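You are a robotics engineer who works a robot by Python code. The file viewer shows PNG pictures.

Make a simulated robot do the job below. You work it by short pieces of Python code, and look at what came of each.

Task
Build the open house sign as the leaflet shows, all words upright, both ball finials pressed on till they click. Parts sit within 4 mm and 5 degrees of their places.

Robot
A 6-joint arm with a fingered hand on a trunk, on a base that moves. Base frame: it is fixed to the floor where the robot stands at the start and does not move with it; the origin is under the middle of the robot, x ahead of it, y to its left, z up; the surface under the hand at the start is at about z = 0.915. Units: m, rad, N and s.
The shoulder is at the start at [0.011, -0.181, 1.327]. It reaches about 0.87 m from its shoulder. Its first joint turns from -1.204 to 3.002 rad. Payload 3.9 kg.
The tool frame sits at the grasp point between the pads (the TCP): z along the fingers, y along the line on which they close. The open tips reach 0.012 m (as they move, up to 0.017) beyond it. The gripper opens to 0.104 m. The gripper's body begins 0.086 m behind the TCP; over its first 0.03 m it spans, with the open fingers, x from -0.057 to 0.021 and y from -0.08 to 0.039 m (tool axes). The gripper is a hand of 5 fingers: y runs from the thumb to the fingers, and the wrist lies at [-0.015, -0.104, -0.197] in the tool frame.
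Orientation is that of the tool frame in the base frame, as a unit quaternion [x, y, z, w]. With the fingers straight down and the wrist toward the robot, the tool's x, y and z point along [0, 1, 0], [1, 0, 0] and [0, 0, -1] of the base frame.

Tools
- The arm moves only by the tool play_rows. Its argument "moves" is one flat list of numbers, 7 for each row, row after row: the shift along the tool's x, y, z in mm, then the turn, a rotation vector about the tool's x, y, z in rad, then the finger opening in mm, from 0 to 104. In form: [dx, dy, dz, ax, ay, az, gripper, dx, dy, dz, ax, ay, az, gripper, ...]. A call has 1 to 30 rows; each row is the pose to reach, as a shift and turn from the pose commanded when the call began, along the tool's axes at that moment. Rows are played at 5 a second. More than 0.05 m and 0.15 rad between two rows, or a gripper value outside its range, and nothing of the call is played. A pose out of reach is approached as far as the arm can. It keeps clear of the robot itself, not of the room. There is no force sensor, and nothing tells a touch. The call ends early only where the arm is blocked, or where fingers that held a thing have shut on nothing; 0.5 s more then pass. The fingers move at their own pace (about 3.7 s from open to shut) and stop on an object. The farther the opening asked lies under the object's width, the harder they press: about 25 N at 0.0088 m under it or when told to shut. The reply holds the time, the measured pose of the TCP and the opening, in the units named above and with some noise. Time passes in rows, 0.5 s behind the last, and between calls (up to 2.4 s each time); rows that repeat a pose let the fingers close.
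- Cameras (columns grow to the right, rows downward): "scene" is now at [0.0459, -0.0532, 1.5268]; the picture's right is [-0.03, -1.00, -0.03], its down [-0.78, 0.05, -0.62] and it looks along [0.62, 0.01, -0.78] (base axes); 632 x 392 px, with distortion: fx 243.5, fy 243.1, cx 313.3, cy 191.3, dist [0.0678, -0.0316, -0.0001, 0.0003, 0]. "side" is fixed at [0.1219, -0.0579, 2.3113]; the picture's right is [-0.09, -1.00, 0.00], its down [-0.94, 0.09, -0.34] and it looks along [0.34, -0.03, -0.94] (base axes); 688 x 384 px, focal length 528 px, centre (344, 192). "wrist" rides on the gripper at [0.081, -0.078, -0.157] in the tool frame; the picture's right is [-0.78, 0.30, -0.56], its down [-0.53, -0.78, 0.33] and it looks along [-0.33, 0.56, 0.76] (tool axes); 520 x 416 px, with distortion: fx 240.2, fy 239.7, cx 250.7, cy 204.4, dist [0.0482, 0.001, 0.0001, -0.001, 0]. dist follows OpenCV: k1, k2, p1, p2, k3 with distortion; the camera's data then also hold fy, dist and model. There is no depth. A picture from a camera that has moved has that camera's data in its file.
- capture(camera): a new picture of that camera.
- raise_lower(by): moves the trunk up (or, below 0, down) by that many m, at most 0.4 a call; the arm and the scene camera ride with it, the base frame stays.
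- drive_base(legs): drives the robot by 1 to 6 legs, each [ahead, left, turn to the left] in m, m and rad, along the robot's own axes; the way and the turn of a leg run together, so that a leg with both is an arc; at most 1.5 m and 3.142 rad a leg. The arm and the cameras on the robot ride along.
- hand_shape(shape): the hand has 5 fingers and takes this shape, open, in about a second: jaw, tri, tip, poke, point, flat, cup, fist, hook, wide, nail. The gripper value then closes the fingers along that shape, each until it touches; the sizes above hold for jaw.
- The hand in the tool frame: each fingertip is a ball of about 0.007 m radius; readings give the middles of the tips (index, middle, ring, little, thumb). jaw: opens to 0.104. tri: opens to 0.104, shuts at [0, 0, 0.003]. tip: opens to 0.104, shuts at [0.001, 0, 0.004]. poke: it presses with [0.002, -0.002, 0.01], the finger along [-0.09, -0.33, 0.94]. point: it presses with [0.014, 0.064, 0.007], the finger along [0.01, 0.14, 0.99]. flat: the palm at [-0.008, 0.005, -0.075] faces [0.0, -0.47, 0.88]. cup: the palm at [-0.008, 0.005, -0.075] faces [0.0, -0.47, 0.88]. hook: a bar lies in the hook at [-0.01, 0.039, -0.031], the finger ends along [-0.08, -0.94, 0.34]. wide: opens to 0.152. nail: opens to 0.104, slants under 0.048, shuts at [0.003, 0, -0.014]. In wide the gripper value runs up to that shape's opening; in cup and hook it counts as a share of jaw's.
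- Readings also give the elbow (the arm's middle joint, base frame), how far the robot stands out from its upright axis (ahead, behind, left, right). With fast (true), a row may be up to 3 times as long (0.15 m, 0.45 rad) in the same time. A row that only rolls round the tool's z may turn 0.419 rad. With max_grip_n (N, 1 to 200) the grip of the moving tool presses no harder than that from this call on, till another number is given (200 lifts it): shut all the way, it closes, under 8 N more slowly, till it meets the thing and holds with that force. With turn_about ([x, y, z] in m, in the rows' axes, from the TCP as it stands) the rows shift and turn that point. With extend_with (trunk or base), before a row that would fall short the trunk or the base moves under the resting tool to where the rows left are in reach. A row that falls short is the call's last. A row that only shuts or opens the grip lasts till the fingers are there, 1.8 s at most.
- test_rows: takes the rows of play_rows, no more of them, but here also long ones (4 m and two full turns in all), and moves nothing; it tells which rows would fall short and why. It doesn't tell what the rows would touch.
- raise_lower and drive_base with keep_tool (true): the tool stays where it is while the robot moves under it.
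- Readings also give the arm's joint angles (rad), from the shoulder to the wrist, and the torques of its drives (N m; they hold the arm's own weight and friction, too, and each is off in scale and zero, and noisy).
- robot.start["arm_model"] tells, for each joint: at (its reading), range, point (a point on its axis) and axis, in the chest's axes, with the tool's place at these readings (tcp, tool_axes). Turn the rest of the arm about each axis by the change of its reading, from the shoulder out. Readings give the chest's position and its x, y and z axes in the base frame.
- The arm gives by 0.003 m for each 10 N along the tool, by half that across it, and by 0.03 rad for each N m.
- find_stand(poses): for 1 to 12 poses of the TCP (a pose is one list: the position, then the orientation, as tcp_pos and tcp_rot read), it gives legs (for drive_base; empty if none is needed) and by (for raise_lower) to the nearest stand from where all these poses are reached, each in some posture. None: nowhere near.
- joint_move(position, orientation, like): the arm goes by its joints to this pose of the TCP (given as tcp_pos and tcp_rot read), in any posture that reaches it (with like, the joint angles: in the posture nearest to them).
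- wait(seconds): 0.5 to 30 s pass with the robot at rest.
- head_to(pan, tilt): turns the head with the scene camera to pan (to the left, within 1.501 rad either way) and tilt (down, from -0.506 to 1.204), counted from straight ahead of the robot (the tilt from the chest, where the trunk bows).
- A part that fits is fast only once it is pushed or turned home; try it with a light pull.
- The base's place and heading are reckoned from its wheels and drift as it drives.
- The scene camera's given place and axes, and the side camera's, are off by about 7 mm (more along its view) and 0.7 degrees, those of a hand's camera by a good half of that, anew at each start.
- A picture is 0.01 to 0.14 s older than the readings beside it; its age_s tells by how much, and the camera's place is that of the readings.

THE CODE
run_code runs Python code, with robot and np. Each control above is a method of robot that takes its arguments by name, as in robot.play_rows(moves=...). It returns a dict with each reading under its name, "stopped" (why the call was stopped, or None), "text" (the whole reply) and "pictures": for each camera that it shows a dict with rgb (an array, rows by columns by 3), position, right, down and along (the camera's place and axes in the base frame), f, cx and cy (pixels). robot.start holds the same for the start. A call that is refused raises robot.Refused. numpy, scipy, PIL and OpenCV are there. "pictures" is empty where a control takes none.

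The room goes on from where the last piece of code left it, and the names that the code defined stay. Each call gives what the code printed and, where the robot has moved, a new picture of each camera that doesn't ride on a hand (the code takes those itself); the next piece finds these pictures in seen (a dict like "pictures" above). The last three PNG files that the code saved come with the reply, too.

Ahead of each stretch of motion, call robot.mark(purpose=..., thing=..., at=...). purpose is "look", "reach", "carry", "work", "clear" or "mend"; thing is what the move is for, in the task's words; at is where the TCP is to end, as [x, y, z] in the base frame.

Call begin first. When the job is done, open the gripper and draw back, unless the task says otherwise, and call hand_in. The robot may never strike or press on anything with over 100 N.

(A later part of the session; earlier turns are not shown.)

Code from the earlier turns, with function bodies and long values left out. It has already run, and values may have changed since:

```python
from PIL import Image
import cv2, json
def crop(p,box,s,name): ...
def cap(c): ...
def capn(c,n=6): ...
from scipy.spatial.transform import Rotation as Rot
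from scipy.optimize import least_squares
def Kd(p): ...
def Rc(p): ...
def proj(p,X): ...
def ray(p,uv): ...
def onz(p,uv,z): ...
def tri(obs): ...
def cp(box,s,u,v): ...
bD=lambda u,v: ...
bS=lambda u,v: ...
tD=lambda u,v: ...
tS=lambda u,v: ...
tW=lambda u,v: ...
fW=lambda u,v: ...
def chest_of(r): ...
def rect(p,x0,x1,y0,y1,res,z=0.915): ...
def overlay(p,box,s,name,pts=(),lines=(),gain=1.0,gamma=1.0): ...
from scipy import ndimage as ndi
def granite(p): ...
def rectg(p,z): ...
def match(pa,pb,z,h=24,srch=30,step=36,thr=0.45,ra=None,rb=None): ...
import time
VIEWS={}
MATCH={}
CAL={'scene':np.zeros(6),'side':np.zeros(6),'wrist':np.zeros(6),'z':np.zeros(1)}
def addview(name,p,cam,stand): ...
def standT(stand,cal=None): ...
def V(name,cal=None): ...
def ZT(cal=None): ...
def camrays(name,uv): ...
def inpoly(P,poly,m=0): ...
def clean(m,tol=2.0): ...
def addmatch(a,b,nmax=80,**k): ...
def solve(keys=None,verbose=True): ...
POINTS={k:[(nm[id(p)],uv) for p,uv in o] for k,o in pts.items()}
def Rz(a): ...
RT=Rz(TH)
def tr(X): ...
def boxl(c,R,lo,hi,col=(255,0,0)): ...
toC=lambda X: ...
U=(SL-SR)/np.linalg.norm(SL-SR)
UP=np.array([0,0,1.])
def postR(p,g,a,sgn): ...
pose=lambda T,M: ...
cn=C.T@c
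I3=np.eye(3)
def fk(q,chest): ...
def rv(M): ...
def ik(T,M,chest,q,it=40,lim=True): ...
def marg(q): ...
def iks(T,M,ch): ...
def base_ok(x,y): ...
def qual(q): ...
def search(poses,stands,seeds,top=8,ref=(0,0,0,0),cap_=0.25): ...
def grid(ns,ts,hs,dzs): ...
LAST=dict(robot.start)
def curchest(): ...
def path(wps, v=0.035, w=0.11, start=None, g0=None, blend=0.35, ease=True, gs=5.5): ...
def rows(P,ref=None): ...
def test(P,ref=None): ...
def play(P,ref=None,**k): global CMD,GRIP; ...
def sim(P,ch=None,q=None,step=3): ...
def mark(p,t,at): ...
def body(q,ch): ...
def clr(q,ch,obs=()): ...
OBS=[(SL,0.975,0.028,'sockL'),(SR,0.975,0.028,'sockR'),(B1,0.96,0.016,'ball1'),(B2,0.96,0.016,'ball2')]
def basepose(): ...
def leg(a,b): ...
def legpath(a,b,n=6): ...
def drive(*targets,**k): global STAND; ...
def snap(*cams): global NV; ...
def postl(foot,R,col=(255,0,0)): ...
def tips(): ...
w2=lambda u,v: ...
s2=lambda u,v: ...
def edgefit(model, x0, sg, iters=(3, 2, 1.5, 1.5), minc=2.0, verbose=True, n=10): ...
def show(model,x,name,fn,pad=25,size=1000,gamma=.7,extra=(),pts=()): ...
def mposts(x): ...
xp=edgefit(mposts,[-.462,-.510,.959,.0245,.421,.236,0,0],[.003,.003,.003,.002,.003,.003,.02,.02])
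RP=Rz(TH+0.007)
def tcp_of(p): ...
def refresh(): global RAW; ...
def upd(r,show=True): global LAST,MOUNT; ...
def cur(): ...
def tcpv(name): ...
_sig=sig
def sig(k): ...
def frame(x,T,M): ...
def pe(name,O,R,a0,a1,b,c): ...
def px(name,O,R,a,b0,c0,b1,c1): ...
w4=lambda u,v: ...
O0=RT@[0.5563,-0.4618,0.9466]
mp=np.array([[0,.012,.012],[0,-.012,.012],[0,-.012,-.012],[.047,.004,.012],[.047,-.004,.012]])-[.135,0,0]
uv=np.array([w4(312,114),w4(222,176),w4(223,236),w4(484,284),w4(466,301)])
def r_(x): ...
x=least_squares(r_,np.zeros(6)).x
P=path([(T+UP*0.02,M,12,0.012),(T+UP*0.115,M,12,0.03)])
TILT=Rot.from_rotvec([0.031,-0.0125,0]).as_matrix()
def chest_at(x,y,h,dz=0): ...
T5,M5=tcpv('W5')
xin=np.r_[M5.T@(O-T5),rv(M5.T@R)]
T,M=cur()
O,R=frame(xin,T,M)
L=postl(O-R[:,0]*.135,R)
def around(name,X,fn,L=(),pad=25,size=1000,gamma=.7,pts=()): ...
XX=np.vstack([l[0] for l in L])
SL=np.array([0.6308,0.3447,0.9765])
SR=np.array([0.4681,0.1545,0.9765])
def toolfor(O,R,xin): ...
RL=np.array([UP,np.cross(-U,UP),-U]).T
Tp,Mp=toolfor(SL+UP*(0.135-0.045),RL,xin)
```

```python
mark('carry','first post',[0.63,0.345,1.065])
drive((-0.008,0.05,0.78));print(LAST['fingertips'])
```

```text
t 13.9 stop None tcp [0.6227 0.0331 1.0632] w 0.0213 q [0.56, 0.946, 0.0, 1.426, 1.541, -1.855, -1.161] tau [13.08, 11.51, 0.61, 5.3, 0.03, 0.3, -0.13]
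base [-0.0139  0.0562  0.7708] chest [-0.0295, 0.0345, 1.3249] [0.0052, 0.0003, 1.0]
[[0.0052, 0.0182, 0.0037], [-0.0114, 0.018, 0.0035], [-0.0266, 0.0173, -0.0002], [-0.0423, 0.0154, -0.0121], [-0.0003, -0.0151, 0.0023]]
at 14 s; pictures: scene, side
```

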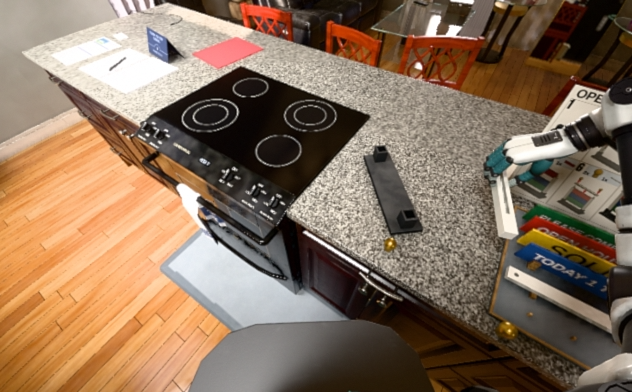

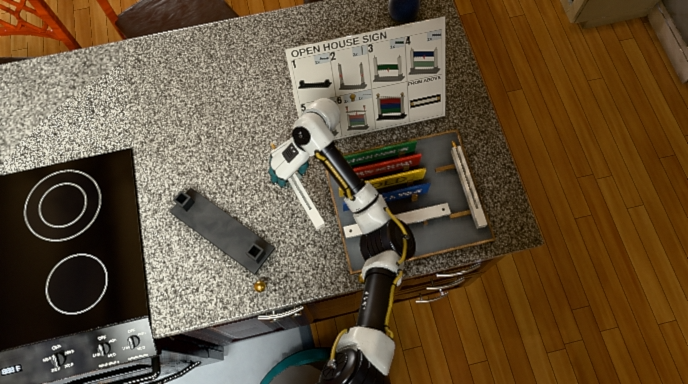

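```python
refresh();snap('wrist','scene','side')
addmatch('W6','D0',80,h=16,step=14,srch=10);addmatch('W3','D0',50,h=16,step=14,srch=10)
addmatch('S7','D0',100);addmatch('W7','D0',120,h=20,step=20)
solve()
overlay(V('W7'),(0,0,520,416),2.4,'a.png',[(tips(),(0,255,0)),([SL,SR],(255,0,0))],gamma=.8);
```

```text
['W7', 'S7', 'D7']
W6 D0 1067 shift [-0.977  1.26 ] [0.5194 0.8474]
W3 D0 457 shift [1.2674 4.2423] [0.9823 1.7643]
S7 D0 256 shift [-1.2602  0.5365] [0.5904 0.6952]
W7 D0 280 shift [-2.182   1.3374] [0.4913 1.1337]
   S0 D0 150 rms mm 0.35;   W0 D0 80 rms mm 0.32;   S1 D0 120 rms mm 0.42;   W1 D0 120 rms mm 0.18;   W1 S1 80 rms mm 0.47;   W2 D0 100 rms mm 0.72;   W2 S2 100 rms mm 0.62;   S2 D0 80 rms mm 0.39;   W6 D0 80 rms mm 0.57;   W3 D0 50 rms mm 0.64;   S7 D0 100 rms mm 0.32;   W7 D0 120 rms mm 0.21;
scene [ 1.5  0.3  8.7  4.   0.9 -1.4] +- [1.8 1.7 2.3 0.4 1.7 2.2]
side [ 0.5 -1.   6.4 -0.5 -8.5  0.5] +- [1.9 1.6 3.1 0.7 1.1 2.7]
wrist [-2.3 -3.8 -0.5  8.2 -7.6  6.1] +- [1.4 1.1 1.8 1.6 1.  2.1]
z [0.5] +- [2.3]
s1 [0.9 1.4 0.4] +- [0.6 0.6 0.4]
s2 [-0.5  1.7  3.4] +- [1.9 1.4 0.5]
at 14 s; pictures: a.png
```

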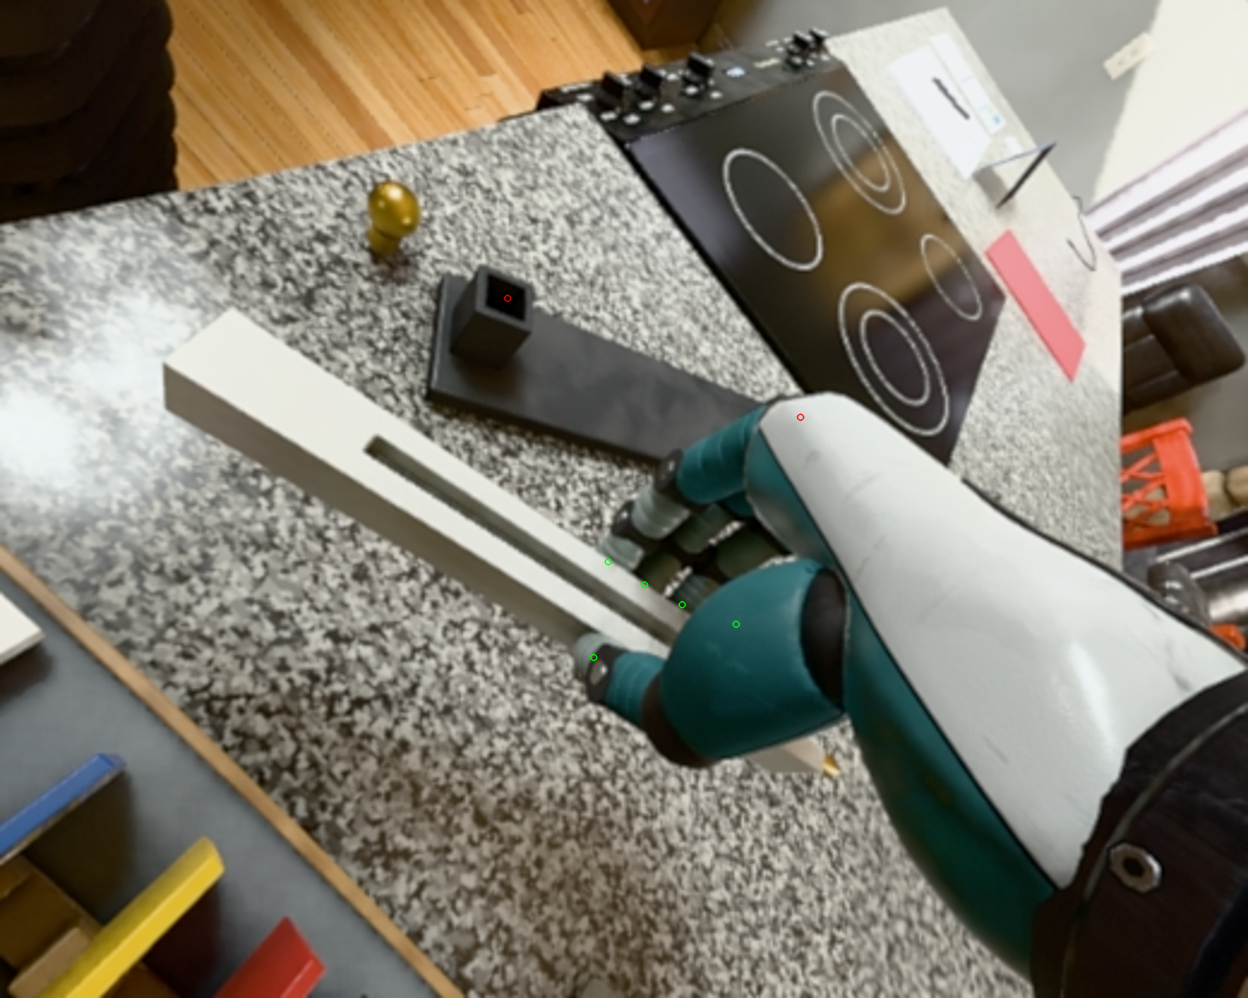

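```python
def sq(name,c,R,w,sides=(0,1,2,3),l=None):
    l=l or w;k=[np.array([a*l/2,b*w/2,0]) for a,b in((1,-1),(1,1),(-1,1),(-1,-1))]  # side0:+U,1:+V,2:-U,3:-V
    return [(name,c+R@k[i],c+R@k[(i+1)%4]) for i in sides]
BV={'S0':'LR','S1':'LR','S7':'LR','D0':'LR','W7':'R'}
def socks(x):
    R=Rz(x[2]);c=np.array([x[0],x[1],x[4]]);return c+R[:,0]*x[3]/2,c-R[:,0]*x[3]/2,R
def mbase(x):
    L,Rr,R=socks(x);E=[]
    for n,w in BV.items():
        if 'L' in w: E+=sq(n,L,R,x[5])
        if 'R' in w: E+=sq(n,Rr,R,x[5])
    c=np.array([x[0],x[1],x[9]])
    E+=sq('S0',c,R,x[8],(3,),x[7])+sq('S7',c,R,x[8],(3,),x[7])+sq('D0',c,R,x[8],(1,3),x[7])
    E+=[('W7',c+R@[-.08,x[8]/2,0],c+R@[.07,x[8]/2,0]),('W7',c+R@[-.14,-x[8]/2,0],c+R@[.02,-x[8]/2,0])]+sq('W7',c,R,x[8],(2,),x[7])+sq('W7',Rr,R,x[6],(0,1,3))
    return E
xb0=[.5495,.2495,.862,.2505,.976,.026,.036,.3,.085,.928];sb=[.003,.003,.01,.003,.003,.002,.003,.006,.005,.003]
xb=edgefit(mbase,xb0,sb,iters=(2,1.5,1,1));print(socks(xb))
show(mbase,xb,'W7','a.png');show(mbase,xb,'S7','b.png',pad=10)
def mheld(W,others=()):
    def f(x):
        O,R=frame(x,*tcpv(W));E=[pe(W,O,R,0.003,.125,1,1),pe(W,O,R,0.003,.125,-1,1),pe(W,O,R,0.003,.115,-1,-1),px(W,O,R,0,-1,1,1,1),px(W,O,R,0,-1,1,-1,-1)]
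        for n,a0,a1,b,c in others:
            O,R=frame(x,*tcpv('W'+n[1:]));E.append(pe(n,O,R,a0,a1,b,c))
        return E
    return f
uv=np.array([w2(233,310),w2(163,362),w2(165,408),w2(378,434),w2(364,449)])
T,M=tcpv('W7')
def r_(x):
    O,R=frame(x,T,M);return np.r_[(proj(V('W7'),O+mp@R.T)-uv).ravel(),(x-xin)[:3]/.001,(x-xin)[3:]/.1]
x1=least_squares(r_,xin).x
mh=mheld('W7',[('S7',0,.11,1,-1),('S7',0.03,.11,-1,1),('D7',0,.11,1,1),('D7',0,.11,-1,1)])
x7=edgefit(mh,x1,[.002]*3+[.05]*3,iters=(2,1.5,1))
print(np.degrees(rv(Rot.from_rotvec([0,-np.pi,0]).as_matrix().T@Rot.from_rotvec(x7[3:]).as_matrix())))
show(mh,x7,'W7','c.png');
```

```text
fit [0.5492 0.2496 0.8606 0.2512 0.9762 0.0241 0.0344 0.2994 0.0886 0.9302] 
 +- [0.0002 0.0002 0.0012 0.0004 0.0002 0.0002 0.0003 0.0006 0.0003 0.0003]
 edges [('S0', 10, -0.14), ('S0', 7, 0.24), ('S0', 9, 0.13), ('S0', 10, -0.81), ('S0', 10, 0.13), ('S0', 10, 0.24), ('S0', 10, 0.24), ('S0', 10, -0.0), ('S1', 10, -0.26), ('S1', 0, None), ('S1', 10, 0.13), ('S1', 10, -0.56), ('S1', 10, 0.25), ('S1', 10, -0.07), ('S1', 9, 0.24), ('S1', 10, 0.25), ('S7', 10, -0.2), ('S7', 9, 0.11), ('S7', 9, 0.01), ('S7', 10, -0.62), ('S7', 10, -0.06), ('S7', 10, 0.11), ('S7', 10, 0.18), ('S7', 6, -0.12), ('D0', 7, 0.59), ('D0', 8, 0.05), ('D0', 10, -0.35), ('D0', 10, 0.25), ('D0', 10, 0.12), ('D0', 10, 0.12), ('D0', 10, 0.11), ('D0', 10, 0.12), ('W7', 10, 0.0), ('W7', 9, -0.13), ('W7', 10, -0.02), ('W7', 10, -0.14), ('S0', 10, 0.17), ('S7', 10, 0.22), ('D0', 9, -0.64), ('D0', 8, -0.08), ('W7', 8, -0.01), ('W7', 10, 0.13), ('W7', 9, -0.01), ('W7', 10, 0.11), ('W7', 10, 0.24), ('W7', 10, -0.15)]
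(array([0.6311, 0.3448, 0.9762]), array([0.4673, 0.1543, 0.9762]), array([[ 0.652 , -0.7582,  0.    ],
       [ 0.7582,  0.652 ,  0.    ],
       [ 0.    ,  0.    ,  1.    ]]))
W7 (154, 83, 317, 215) 6
S7 (366, 135, 433, 239) 9
fit [ 0.0023  0.0014  0.0068  0.074  -3.1635 -0.038 ] 
 +- [0.0001 0.0002 0.0004 0.0043 0.0056 0.0085]
 edges [('W7', 10, -0.35), ('W7', 10, 0.03), ('W7', 10, 0.22), ('W7', 10, 0.1), ('W7', 10, 0.16), ('S7', 10, -0.25), ('S7', 10, -0.1), ('D7', 10, 0.64), ('D7', 10, 0.14)]
[-1.3768 -1.3195 -2.6783]
W7 (41, 102, 275, 282) 4
at 14 s; pictures: a.png, b.png, c.png
```

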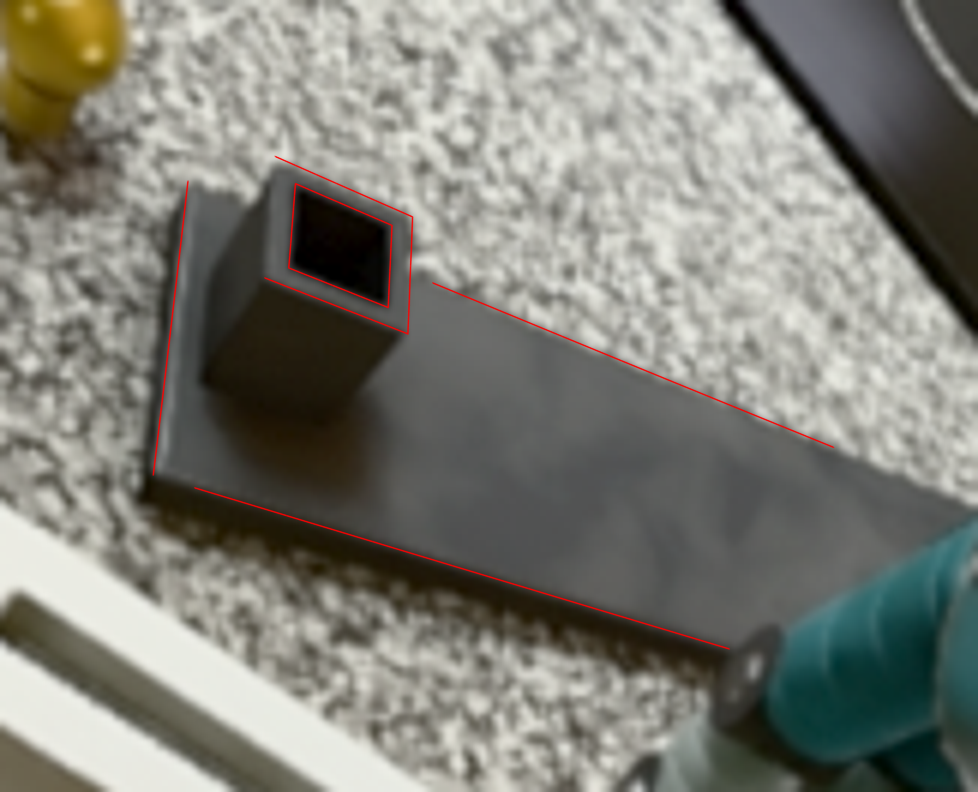

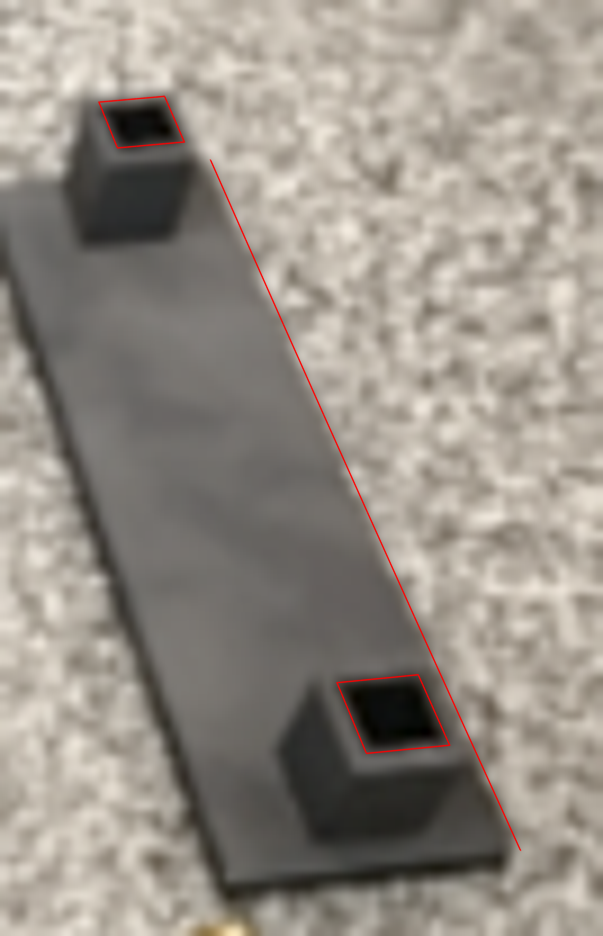

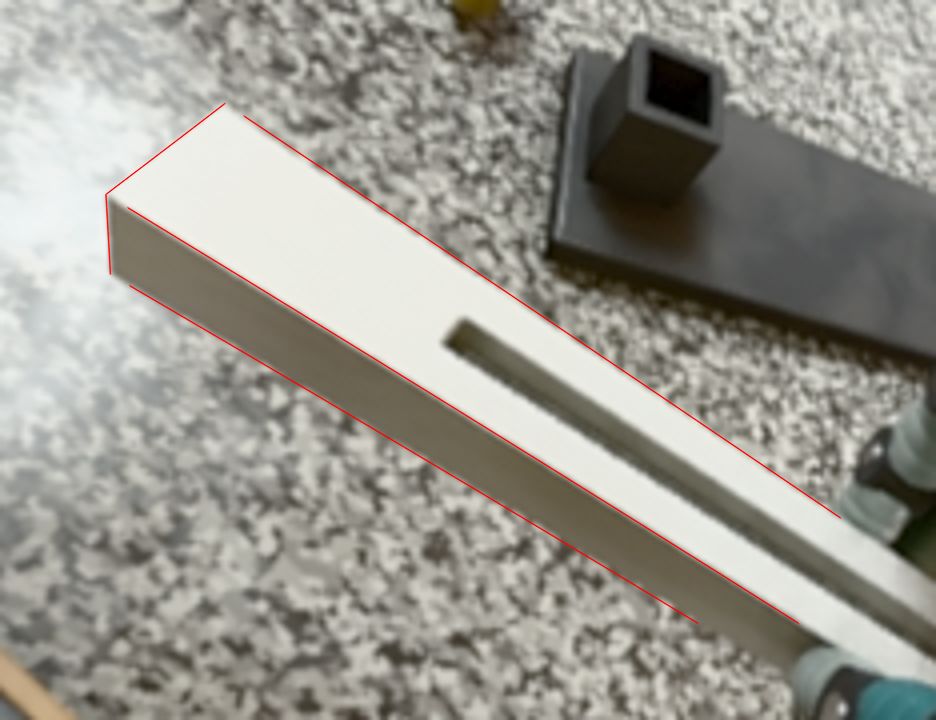

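```python
SL,SR,RB=socks(xb);U=RB[:,0];VV=RB[:,1]
RL=np.array([UP,np.cross(-U,UP),-U]).T
xin=x7
Th,Mh=toolfor(SL+UP*(0.135+0.016),RL,xin)
P=path([(Th+UP*0.035,Mh,12),(Th,Mh,12,0.015)],w=0.1);q=sim(P);test(P+[(Th-UP*0.06,Mh,12)])
q=np.array(LAST['joint angles']);ch=curchest();ok=True
for T,M,_ in P+[(Th-UP*0.06,Mh,12)]:
    q,n=ik(T,M,ch,q);O,R=frame(xin,T,M);print(np.round(O-R[:,0]*.137,3),clr(q,ch,OBS),end=' | ')
```

```text
0 [0.621 0.038 1.065] [ 0.54  0.98  0.    1.46  1.58 -1.82 -1.15] m 0.19  elbow [ 0.4  -0.18  1.18]
3 [0.623 0.09  1.082] [ 0.45  1.01  0.    1.65  1.61 -1.57 -1.22] m 0.44  elbow [ 0.4  -0.19  1.17]
6 [0.624 0.145 1.1  ] [ 0.39  0.99  0.    1.78  1.57 -1.33 -1.33] m 0.67  elbow [ 0.39 -0.19  1.16]
9 [0.625 0.2   1.118] [ 0.37  0.89  0.    1.86  1.47 -1.16 -1.49] m 0.65  elbow [ 0.38 -0.18  1.14]
12 [0.626 0.255 1.137] [ 0.39  0.74  0.    1.86  1.38 -1.04 -1.73] m 0.65  elbow [ 0.37 -0.14  1.11]
15 [0.627 0.31  1.155] [ 0.44  0.58  0.    1.79  1.39 -0.94 -2.07] m 0.72  elbow [ 0.36 -0.09  1.08]
18 [0.628 0.339 1.144] [ 0.46  0.49  0.    1.69  1.48 -0.89 -2.36] m 0.64  elbow [ 0.35 -0.07  1.07]
20 [0.628 0.339 1.13 ] [ 0.45  0.48  0.    1.67  1.5  -0.88 -2.4 ] m 0.60  elbow [ 0.34 -0.07  1.07]
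22 rows: every row is in reach

[ 0.495 -0.02   1.052] (0.16, 'elbow-ball2') | [ 0.497 -0.007  1.047] (0.16, 'elbow-ball2') | [0.501 0.01  1.041] (0.161, 'elbow-ball2') | [0.506 0.029 1.034] (0.161, 'elbow-ball2') | [0.511 0.047 1.029] (0.16, 'elbow-ball2') | [0.518 0.067 1.023] (0.157, 'elbow-ball2') | [0.525 0.088 1.018] (0.151, 'elbow-ball2') | [0.533 0.109 1.014] (0.143, 'elbow-ball2') | [0.542 0.131 1.011] (0.134, 'elbow-ball2') | [0.551 0.154 1.009] (0.122, 'elbow-ball2') | [0.561 0.178 1.007] (0.109, 'elbow-ball2') | [0.571 0.202 1.007] (0.096, 'elbow-ball2') | [0.582 0.227 1.007] (0.085, 'elbow-ball2') | [0.592 0.251 1.009] (0.076, 'elbow-ball2') | [0.603 0.278 1.012] (0.068, 'elbow-ball2') | [0.614 0.303 1.016] (0.064, 'elbow-ball2') | [0.624 0.328 1.02 ] (0.064, 'elbow-ball2') | [0.63  0.343 1.017] (0.064, 'elbow-ball2') | [0.631 0.345 1.005] (0.062, 'elbow-ball2') | [0.631 0.345 0.994] (0.06, 'elbow-ball2') | [0.631 0.345 0.99 ] (0.059, 'elbow-ball2') | [0.631 0.345 0.93 ] (0.054, 'elbow-ball2') |
at 14 s; pictures: scene, side
```

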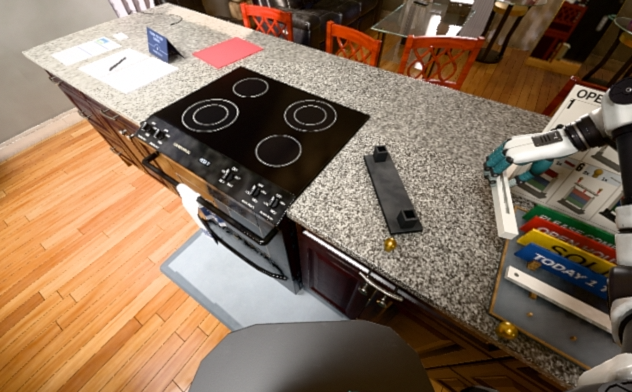

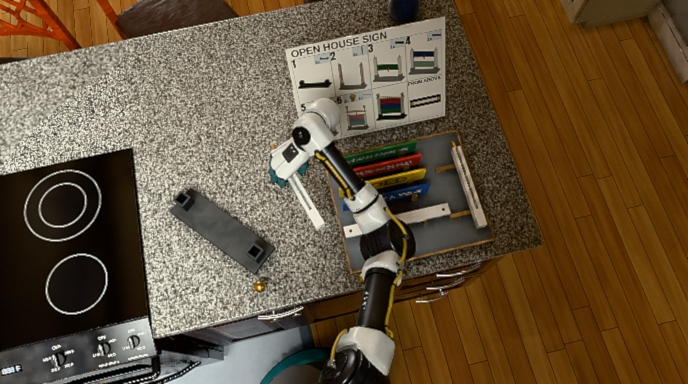

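```python
mark('carry','first post',Th-UP*0.06)
play(P);print(LAST['fingertips'],LAST['chest axes'][2])
```

```text
t 19.2 stop None tcp [0.6266 0.3359 1.1326] w 0.0211 q [0.45, 0.485, 0.0, 1.663, 1.501, -0.888, -2.405] tau [14.59, 6.02, 0.1, 7.97, 0.25, 1.04, 0.02]
   err mm [-1.3 -2.9  2.9] deg [0.01 0.2  0.09]
[[0.005, 0.0168, 0.0029], [-0.0109, 0.017, 0.0033], [-0.0284, 0.0174, 0.0002], [-0.0423, 0.0154, -0.0121], [-0.0001, -0.0158, 0.0022]] [0.0049, 0.0005, 1.0]
at 19 s; pictures: scene, side
```

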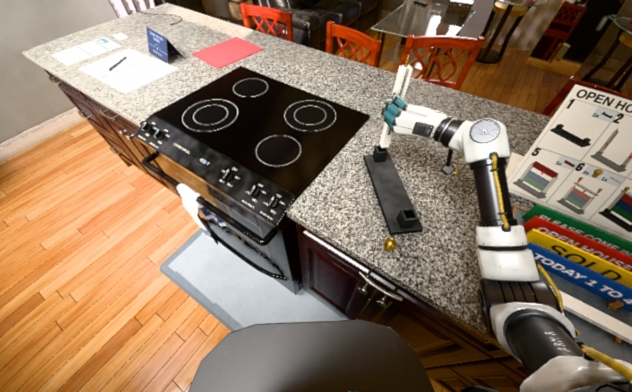

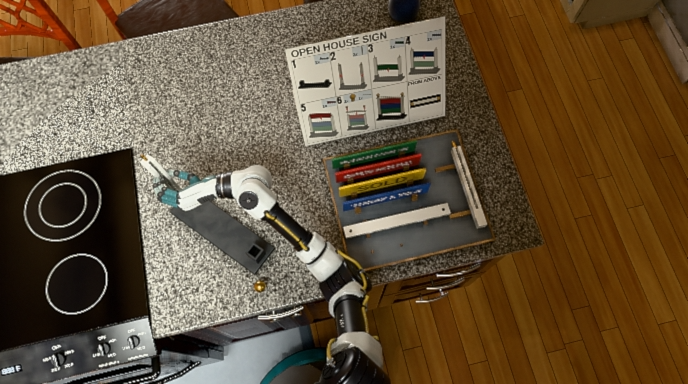

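```python
refresh();snap('wrist','scene','side');print(cur()[0])
addmatch('S8','D0',60);addmatch('W8','W7',100,h=20,step=20,srch=12);addmatch('W8','D0',100,h=20,step=20,srch=12);addmatch('W8','W1',60,h=20,step=20,srch=12)
solve()
T,M=cur();O,R=frame(xin,T,M);L=postl(O-R[:,0]*.135,R)+[(np.array(e[1:]),(0,255,255)) for e in sq('',SL,RB,.0245)]
overlay(V('W8'),(0,0,520,416),2.4,'a.png',[],L,gamma=.8)
XX=np.vstack([l[0] for l in L]);around('S8',XX,'b.png',L);around('D8',XX,'c.png',L)
```

```text
['W8', 'S8', 'D8']
[0.6266 0.3359 1.1326]
S8 D0 144 shift [ 0.4789 -1.1132] [0.3537 0.4191]
W8 W7 none
W8 D0 none
W8 W1 none
   S0 D0 150 rms mm 0.35;   W0 D0 80 rms mm 0.32;   S1 D0 120 rms mm 0.42;   W1 D0 120 rms mm 0.18;   W1 S1 80 rms mm 0.47;   W2 D0 100 rms mm 0.73;   W2 S2 100 rms mm 0.62;   S2 D0 80 rms mm 0.39;   W6 D0 80 rms mm 0.57;   W3 D0 50 rms mm 0.64;   S7 D0 100 rms mm 0.31;   W7 D0 120 rms mm 0.22;   S8 D0 60 rms mm 0.34;
scene [ 1.3  0.3  9.2  4.   1.3 -0.9] +- [1.8 1.7 2.3 0.4 1.7 2.2]
side [ 0.9 -1.6  6.9 -0.8 -8.6  1. ] +- [1.8 1.6 3.1 0.7 1.1 2.6]
wrist [-2.6 -3.8 -0.   7.9 -7.4  6.5] +- [1.4 1.1 1.8 1.6 1.  2.1]
z [0.1] +- [2.3]
s1 [0.9 1.3 0.4] +- [0.6 0.6 0.4]
s2 [-0.1  1.4  3.3] +- [1.9 1.3 0.5]
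S8 (351, 38, 438, 175) 7
D8 (114, 127, 212, 228) 9
at 19 s; pictures: a.png, b.png, c.png
```

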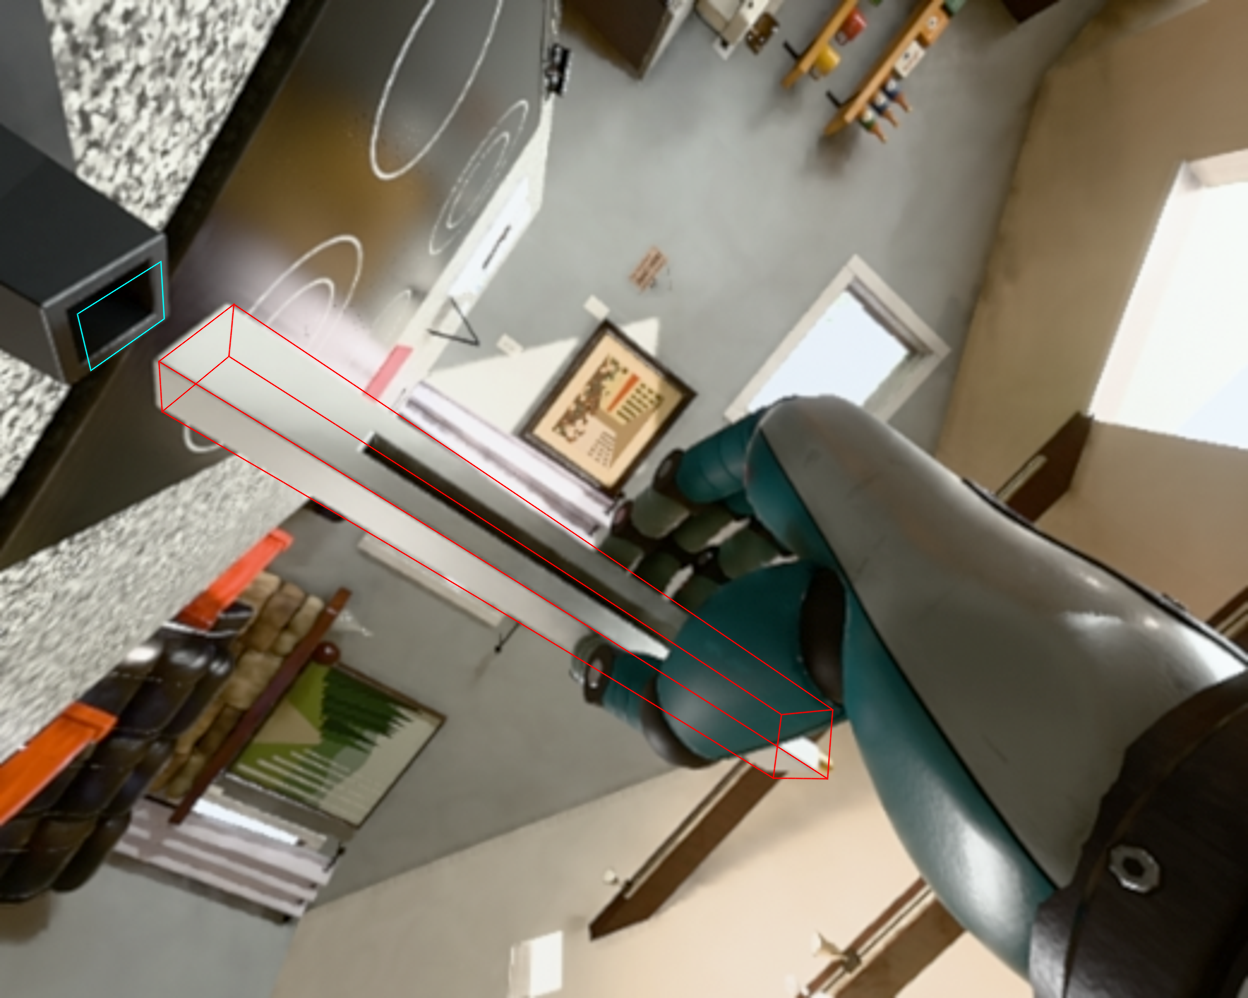

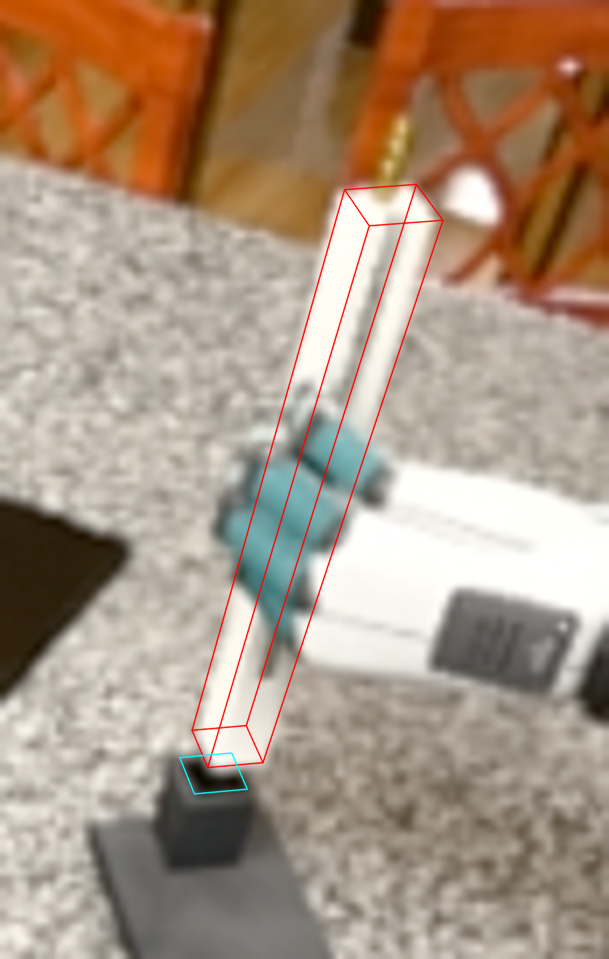

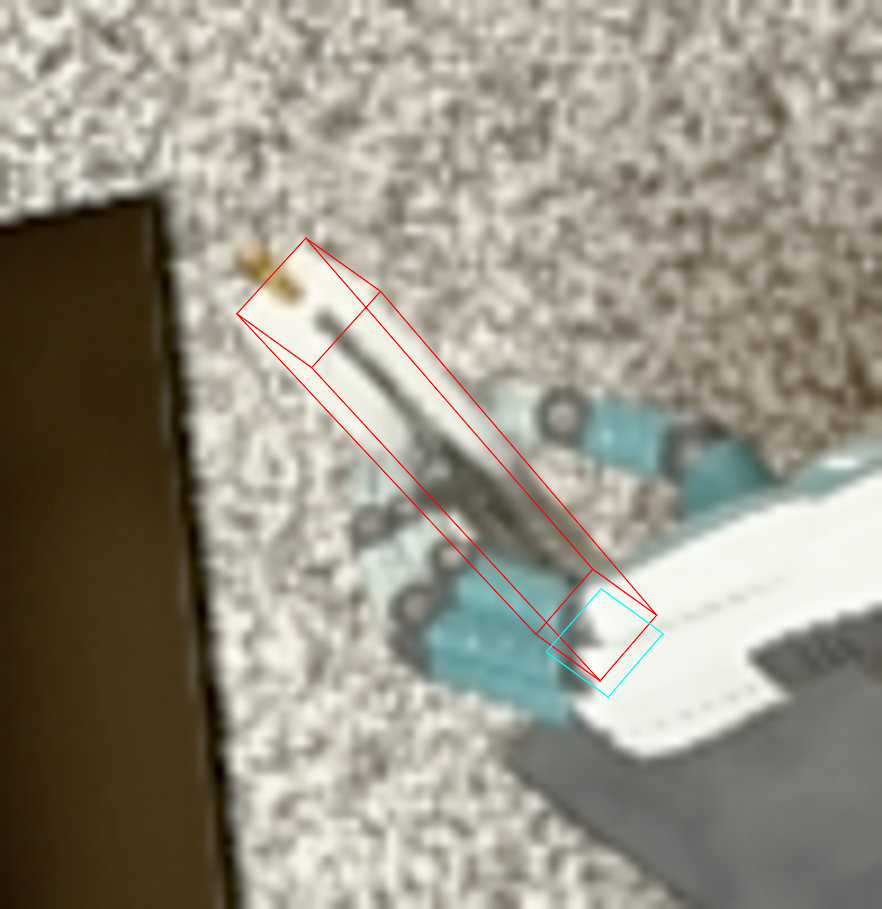

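```python
EOBS={};PRI={}
SS=np.linspace(.08,.92,10)[:,None]
def findedges(E,rad,minc=2.0):
    vs={k:V(k) for k in {e[0] for e in E}};im={k:cv2.GaussianBlur(vs[k]['rgb'].astype(np.float32),(0,0),0.5) for k in vs};obs=[]
    for e in E:
        p=vs[e[0]];X=e[1]+(e[2]-e[1])*SS;u=proj(p,X);t=proj(p,X+(e[2]-e[1])*.01)-u;t/=np.linalg.norm(t,axis=1,keepdims=True);nn=np.c_[-t[:,1],t[:,0]]
        rr=rad if e[0][0]=='W' else min(rad,1.5)
        o=np.arange(-rr-.75,rr+.76,.125);prof=0
        for dt in(-.7,0,.7):
            pp=u[:,None]+nn[:,None]*o[None,:,None]+dt*t[:,None]
            prof=prof+np.stack([ndi.map_coordinates(im[e[0]][...,c],[pp[...,1],pp[...,0]],order=3,prefilter=False,mode='nearest') for c in range(3)],-1)/3
        df=prof[:,8:]-prof[:,:-8];gr=np.linalg.norm(df,axis=2)/1.73;oo=o[4:-4];k=gr.argmax(1);H,W_=im[e[0]].shape[:2]
        ok=(k>0)&(k<len(oo)-1)&(gr.max(1)>minc)&(u[:,0]>3)&(u[:,1]>3)&(u[:,0]<W_-4)&(u[:,1]<H-4)
        obs.append((u+nn*oo[k][:,None],nn,ok*min(1,np.linalg.norm(u[-1]-u[0])/20)**.5,np.sign(df[np.arange(len(k)),k].sum(1))))
    return obs
def fproj(p,X):
    c=(X-p['position'])@p['R'];d=p.get('dist',(0,0,0,0,0));x=c[:,0]/c[:,2];y=c[:,1]/c[:,2];r2=x*x+y*y;k=1+d[0]*r2+d[1]*r2**2
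    return np.stack([p['f']*(x*k+2*d[2]*x*y+d[3]*(r2+2*x*x))+p['cx'],p.get('fy',p['f'])*(y*k+d[2]*(r2+2*y*y)+2*d[3]*x*y)+p['cy']],1)
CAL['bias']=np.zeros(3);PRI['bias']=(np.zeros(3),np.full(3,.2))
def solve(keys=None,verbose=True):
    global CAL
    keys=keys or [k for k in CAL if not k.startswith('v_')]
    sz=[len(CAL[k]) for k in keys];off=np.r_[0,np.cumsum(sz)]
    sg=np.concatenate([PRI[k][1] if k in PRI else sig(k) for k in keys]);mu=np.concatenate([PRI[k][0] if k in PRI else 0*sig(k) for k in keys])
    act=lambda n:any(k in keys for k in('z',VIEWS[n]['cam'],'v_'+n)) or (VIEWS[n]['cam']!='side' and 's%d'%VIEWS[n]['stand'] in keys)
    MM={k:v for k,v in MATCH.items() if act(k[0]) or act(k[1])}
    PP={k:[(n,camrays(n,uv)[0]) for n,uv in o] for k,o in POINTS.items() if any(act(n) for n,_ in o)}
    EE={k:v for k,v in EOBS.items() if k in keys or any(act(n) for n in v[2])}
    names={n for k in MM for n in k}|{n for o in PP.values() for n,_ in o}|{n for v in EE.values() for n in v[2]}
    def res(x,rep=False):
        CAL.update({k:(mu+x*sg)[off[i]:off[i+1]] for i,k in enumerate(keys)})
        vs={n:V(n) for n in names};z=ZT();out=[x];rob=lambda e:(e/(1+(e/2)**2)**.25).ravel()
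        def hit(n,r):
            d=r@vs[n]['R'].T;t=(z-vs[n]['position'][2])/d[:,2:3];return vs[n]['position'][:2]+d[:,:2]*t,t/vs[n]['f']/np.abs(d[:,2:3])**.5
        for (a,b),(ra,rb) in MM.items():
            (A,sa),(B,sb)=hit(a,ra),hit(b,rb);out.append(rob((A-B)/(0.15*np.hypot(sa,sb))))
            if rep: print(a,b,np.round(np.sqrt(((A-B)**2).mean())*1000,2),end='; ')
        for k,o in PP.items():
            Ms=[]
            for n,r in o: v=vs[n]['R']@r;Ms.append((I3-np.outer(v,v),vs[n]['position']))
            X=np.linalg.solve(sum(M for M,_ in Ms),sum(M@c for M,c in Ms));out+=[rob(M@(X-c)/0.001) for M,c in Ms]
        for k,(model,obs,_) in EE.items():
            E=model(CAL[k]);rs=[(((fproj(vs[e[0]],e[1]+(e[2]-e[1])*SS)-u)*nn).sum(1)-pol*CAL['bias']['WSD'.index(e[0][0])]) for e,(u,nn,ok,pol) in zip(E,obs)]
            out+=[rob(r*o[2]/0.45) for r,o in zip(rs,obs)]
            if rep: print('\n',k,' '.join('%s:%.1f'%(e[0],np.median(r[o[2]>0])) if o[2].any() else e[0]+':-' for e,r,o in zip(E,rs,obs)),end='')
        return np.concatenate(out)
    x=(np.concatenate([CAL[k] for k in keys])-mu)/sg
    for it in range(6):
        r0=res(x);Jm=np.array([(res(x+1e-4*e)-r0)/1e-4 for e in np.eye(len(x))]).T;dx=np.linalg.lstsq(Jm,-r0,rcond=None)[0];x=x+dx
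        if np.linalg.norm(Jm@dx)<0.3: break
    sd=np.sqrt(np.diag(np.linalg.inv(Jm.T@Jm)))*sg;res(x,verbose)
    if verbose:
        print()
        for i,k in enumerate(keys): print(k,np.round(CAL[k]*1000,1),'+-',np.round(sd[off[i]:off[i+1]]*1000,1))
def addmodel(k,model,x0=None,sg=None,rad=2):
    if x0 is not None: CAL[k]=np.array(x0,float);PRI[k]=(np.array(x0,float),np.array(sg,float))
    E=model(CAL[k]);EOBS[k]=(model,findedges(E,rad),{e[0] for e in E})
for k in CAL:
    if k.startswith('v_'): CAL[k]=np.zeros(6)
POINTS['sockL']+=[('W8',w2(111,310))];POINTS['sockR']+=[('W7',cp((154,83),6,341,245))]
addmodel('posts',mposts,xp,[.003,.003,.003,.002,.003,.003,.02,.02]);addmodel('base',mbase,xb,sb,1.5)
t=time.time();solve();print(time.time()-t)
def mbase2(x):
    L,Rr,R=socks(x);w=x[6]/2
    E=mbase(x)+sq('W8',L,R,x[5])+sq('W8',L,R,x[6],(2,))
    E+=[('W8',L+R@[a*w,b*w,-.002],L+R@[a*w,b*w,-dd]) for a,b,dd in((-1,1,.035),(1,-1,.018),(-1,-1,.008))]
    return E
show(mbase2,CAL['base'],'W8','a.png');
```

```text
S0 D0 0.58; W0 D0 0.57; S1 D0 0.46; W1 D0 0.3; W1 S1 0.59; W2 D0 0.9; W2 S2 0.82; S2 D0 0.46; W6 D0 0.86; W3 D0 1.67; S7 D0 0.41; W7 D0 0.29; S8 D0 0.57; 
 posts W2:0.1 W2:-0.0 W2:0.2 W2:0.1 S1:-0.0 S2:-0.0 D1:-0.2 W0:-0.0 W0:-0.0 W0:0.1 S1:0.0 W2:-0.1 W2:0.0 W2:-0.2 W2:-0.1 W2:-0.1 S1:0.1 S2:0.0 D1:-0.1 W0:-0.0
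 base S0:-0.1 S0:0.3 S0:0.2 S0:-0.9 S0:0.1 S0:0.1 S0:0.4 S0:0.0 S1:-0.2 S1:-1.2 S1:-0.0 S1:-0.7 S1:0.2 S1:-0.1 S1:0.3 S1:0.1 S7:-0.1 S7:0.2 S7:-0.0 S7:-0.6 S7:-0.0 S7:0.2 S7:0.2 S7:- D0:-0.6 D0:0.2 D0:-0.4 D0:0.1 D0:0.1 D0:0.2 D0:0.2 D0:0.2 W7:0.1 W7:-1.8 W7:-0.0 W7:-0.1 S0:0.3 S7:0.1 D0:-0.5 D0:-0.2 W7:-0.1 W7:0.1 W7:0.0 W7:0.1 W7:0.2 W7:-0.1
scene [-2.7  0.6  7.8  2.4  3.1  1.7] +- [1.  0.6 1.  0.2 1.  1.2]
side [-5.4 -6.3  2.  -4.3 -5.8  3.3] +- [1.1 0.9 1.1 0.5 0.7 1.5]
wrist [-4.5 -4.4  1.   6.1 -7.1  9. ] +- [0.5 0.5 0.8 0.9 0.6 1.2]
z [-3.1] +- [0.9]
s1 [2.1 1.8 1.1] +- [0.3 0.3 0.2]
s2 [2.3 4.3 3.2] +- [1.1 0.4 0.3]
bias [-31.7  67.7  27.4] +- [91.8 61.4 73.8]
posts [-461.4 -509.4  955.6   24.   422.   235.6    4.5    4.3] +- [0.1 0.1 0.9 0.2 0.2 0.3 1.9 2. ]
base [551.4 254.1 858.3 252.8 972.7  24.3  34.7 302.1  89.5 926.4] +- [1.2 0.5 2.  0.4 0.9 0.4 0.3 0.8 0.4 1. ]
0.6610591411590576
W8 (0, 25, 94, 183) 6
at 19 s; pictures: a.png
```

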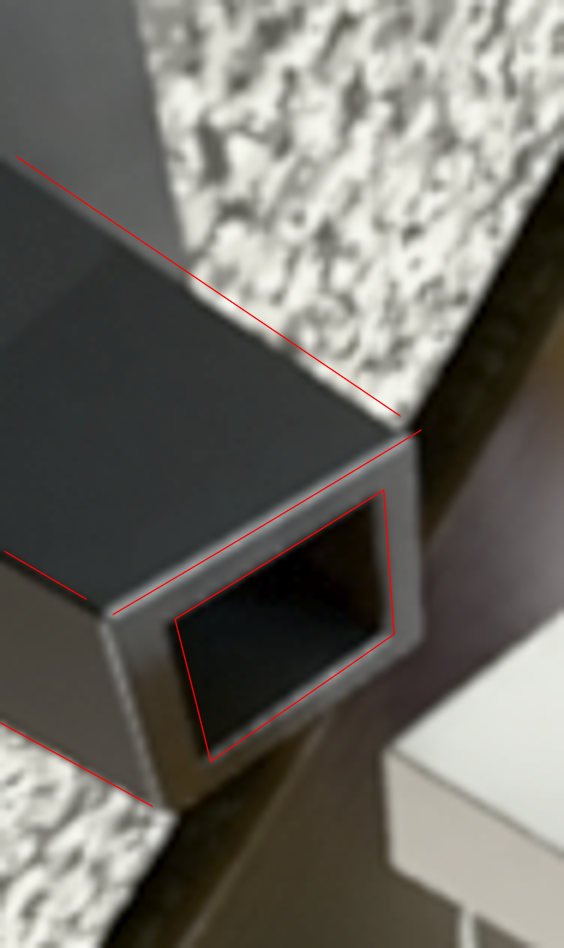

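```python
def sig(k): return np.array([.0004]*3+[.0012]*3) if k.startswith('v_') else _sig(k)
def allkeys():
    used={n for k in MATCH for n in k}|{n for v in EOBS.values() for n in v[2]}
    return [k for k in CAL if not k.startswith('v_') or (k[2:] in used and k[2]!='D')]
def mbase2(x):
    L,Rr,R=socks(x);w=x[6]/2
    E=mbase(x)+sq('W8',L,R,x[5])+sq('S8',Rr,R,x[5])+sq('S8',L,R,x[5],(2,))
    E+=[('W8',L+R@[a*w,b*w,-.002],L+R@[a*w,b*w,-dd]) for a,b,dd in((-1,1,.035),(1,-1,.018))]
    for n in('S7','S8'):
        E+=[(n,L+R@[a*w,b*w,-.001],L+R@[a*w,b*w,-dd]) for a,b,dd in((1,1,.028),(-1,-1,.012))]
    return E
addmodel('base',mbase2,rad=3)
mh8=mheld('W8',[('S8',0.17,.236,1,-1),('S8',0.17,.236,-1,1),('S8',0.,.05,1,-1),('S8',0.0,.035,-1,1),('D8',.17,.236,-1,-1)])
def mh8b(x):
    O,R=frame(x,*tcpv('W8'));return mh8(x)+[px('S8',O,R,0,-1,1,1,1),px('S8',O,R,.236,-1,-1,1,-1)]
addmodel('h8',mh8b,x7,[.002]*3+[.04]*3,2.5);addmodel('h7',mh,x7,[.002]*3+[.04]*3,1.5)
POINTS['sockL']=POINTS['sockL'][:2]
solve(allkeys(),False)
addmodel('base',mbase2,rad=1.2);addmodel('h8',mh8b,rad=1.2);addmodel('h7',mh,rad=1.2)
solve(allkeys())
SL,SR,RB=socks(CAL['base']);O,R=frame(CAL['h8'],*tcpv('W8'));print('foot-socket',(O-R[:,0]*.135-SL)@RB*1000,'rot',np.degrees(rv(R@np.array([UP,np.cross(-RB[:,0],UP),-RB[:,0]]))@RB))
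both=lambda x:mbase2(CAL['base'])+mh8b(CAL['h8'])
show(both,0,'W8','a.png',size=1300);show(both,0,'S8','b.png',pad=8,size=1400,gamma=1.3);show(both,0,'D8','c.png',pad=12,gamma=1.5,extra=postl(O-R[:,0]*.135,R,(0,0,255)));
```

```text
S0 D0 0.35; W0 D0 0.29; S1 D0 0.42; W1 D0 0.18; W1 S1 0.46; W2 D0 0.73; W2 S2 0.59; S2 D0 0.39; W6 D0 0.57; W3 D0 0.64; S7 D0 0.28; W7 D0 0.19; S8 D0 0.33; 
 posts W2:0.1 W2:-0.1 W2:0.2 W2:0.0 S1:-0.1 S2:0.0 D1:-0.1 W0:-0.1 W0:-0.1 W0:0.1 S1:0.1 W2:-0.1 W2:-0.0 W2:-0.2 W2:-0.1 W2:-0.1 S1:0.1 S2:0.1 D1:0.1 W0:-0.1
 base S0:-0.2 S0:0.3 S0:0.3 S0:-0.9 S0:0.2 S0:0.3 S0:0.3 S0:-0.1 S1:-0.3 S1:-1.3 S1:0.2 S1:-0.6 S1:0.3 S1:-0.1 S1:0.3 S1:0.2 S7:-0.2 S7:0.1 S7:0.2 S7:-0.5 S7:-0.0 S7:0.2 S7:0.2 S7:- D0:-0.4 D0:-0.0 D0:-0.2 D0:0.2 D0:0.2 D0:0.2 D0:-0.0 D0:0.1 W7:0.0 W7:- W7:-0.1 W7:-0.0 S0:0.2 S7:0.2 D0:-0.6 D0:-0.2 W7:-0.1 W7:0.2 W7:-0.1 W7:0.0 W7:-0.0 W7:-0.2 W8:0.6 W8:-0.4 W8:0.3 W8:-0.3 S8:-0.0 S8:0.2 S8:0.3 S8:- S8:0.0 W8:0.1 W8:-0.1 S7:0.3 S7:0.3 S8:0.3 S8:0.1
 h8 W8:-0.1 W8:-0.1 W8:0.1 W8:- W8:0.1 S8:0.1 S8:0.1 S8:-0.2 S8:0.1 D8:-1.0 S8:0.4 S8:0.6
 h7 W7:-0.2 W7:0.0 W7:0.0 W7:0.1 W7:0.1 S7:-0.2 S7:-0.0 D7:0.5 D7:0.1
scene [ 0.1  1.9  8.7  5.   1.7 -0.8] +- [1.2 0.6 0.9 0.7 1.1 1.2]
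side [ 1.   2.   4.8  1.4 -9.3  2.4] +- [1.7 1.5 1.6 0.9 1.  1.3]
wrist [-3.4 -3.8  0.3  7.2 -6.8  6.7] +- [0.6 0.5 0.5 0.9 0.7 1.1]
z [-1.5] +- [0.6]
v_S0 [ 0.1  0.  -0.2  0.3  0.1  1.2] +- [0.4 0.3 0.3 0.6 0.7 0.8]
v_W0 [-0.  -0.2 -0.  -0.2 -1.3  1.2] +- [0.3 0.3 0.3 0.9 0.8 0.8]
s1 [ 1.2  1.6 -0.6] +- [0.6 0.5 0.9]
v_S1 [-0.1 -0.2 -0.2 -0.2 -0.8 -0.5] +- [0.3 0.3 0.3 0.6 0.6 0.7]
v_W1 [ 0.2 -0.3 -0.2  0.8 -0.3  0.8] +- [0.3 0.3 0.3 0.7 0.7 0.6]
v_S2 [-0.3 -0.1 -0.1 -0.1 -0.7 -0.5] +- [0.3 0.3 0.3 0.6 0.6 0.7]
v_W2 [-0.3  0.4  0.2  0.1  0.1  0.4] +- [0.3 0.3 0.3 0.6 0.6 0.6]
v_W3 [0.  0.3 0.3 0.3 0.7 0.5] +- [0.3 0.3 0.3 0.7 0.6 0.7]
v_W6 [-0.4 -0.  -0.   0.7 -0.4  0.1] +- [0.3 0.3 0.3 0.6 0.6 0.6]
s2 [0.2 3.  2.7] +- [1.1 1.  1. ]
v_W7 [ 0.1 -0.3 -0.3 -1.1 -0.5 -1.3] +- [0.3 0.3 0.3 0.7 0.7 0.7]
v_S7 [ 0.   0.1  0.5  0.1  0.7 -0.2] +- [0.3 0.3 0.3 0.6 0.7 0.7]
v_W8 [ 0.3  0.1  0.1 -0.3  1.2 -1.4] +- [0.4 0.4 0.4 1.2 1.1 1.1]
v_S8 [ 0.3  0.1  0.  -0.   0.7  0. ] +- [0.3 0.3 0.3 0.6 0.7 0.7]
bias [-23.1  16.   53.4] +- [56.6 37.7 54.8]
posts [-462.3 -510.3  955.9   24.   421.4  236.     5.7    4.8] +- [0.5 0.5 0.7 0.1 0.6 0.6 1.8 1.9]
base [550.2 251.4 857.8 251.8 974.2  24.1  33.9 307.3  89.3 928.2] +- [0.9 1.1 1.7 0.5 0.6 0.2 0.1 0.8 0.4 0.7]
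h8 [    3.      1.2     8.1    63.4 -3142.3    -7.3] +- [ 0.6  0.5  0.6  3.2  3.8 10.8]
h7 [    3.      1.7     8.3    75.4 -3164.8   -37.7] +- [ 0.6  0.6  0.7  5.   5.7 10.1]
foot-socket [-5.8632 -1.7829 20.2719] rot [-0.212   1.3866  1.3001]
W8 (0, 26, 274, 282) 4
S8 (364, 55, 423, 226) 8
D8 (126, 140, 199, 214) 13
at 19 s; pictures: a.png, b.png, c.png
```

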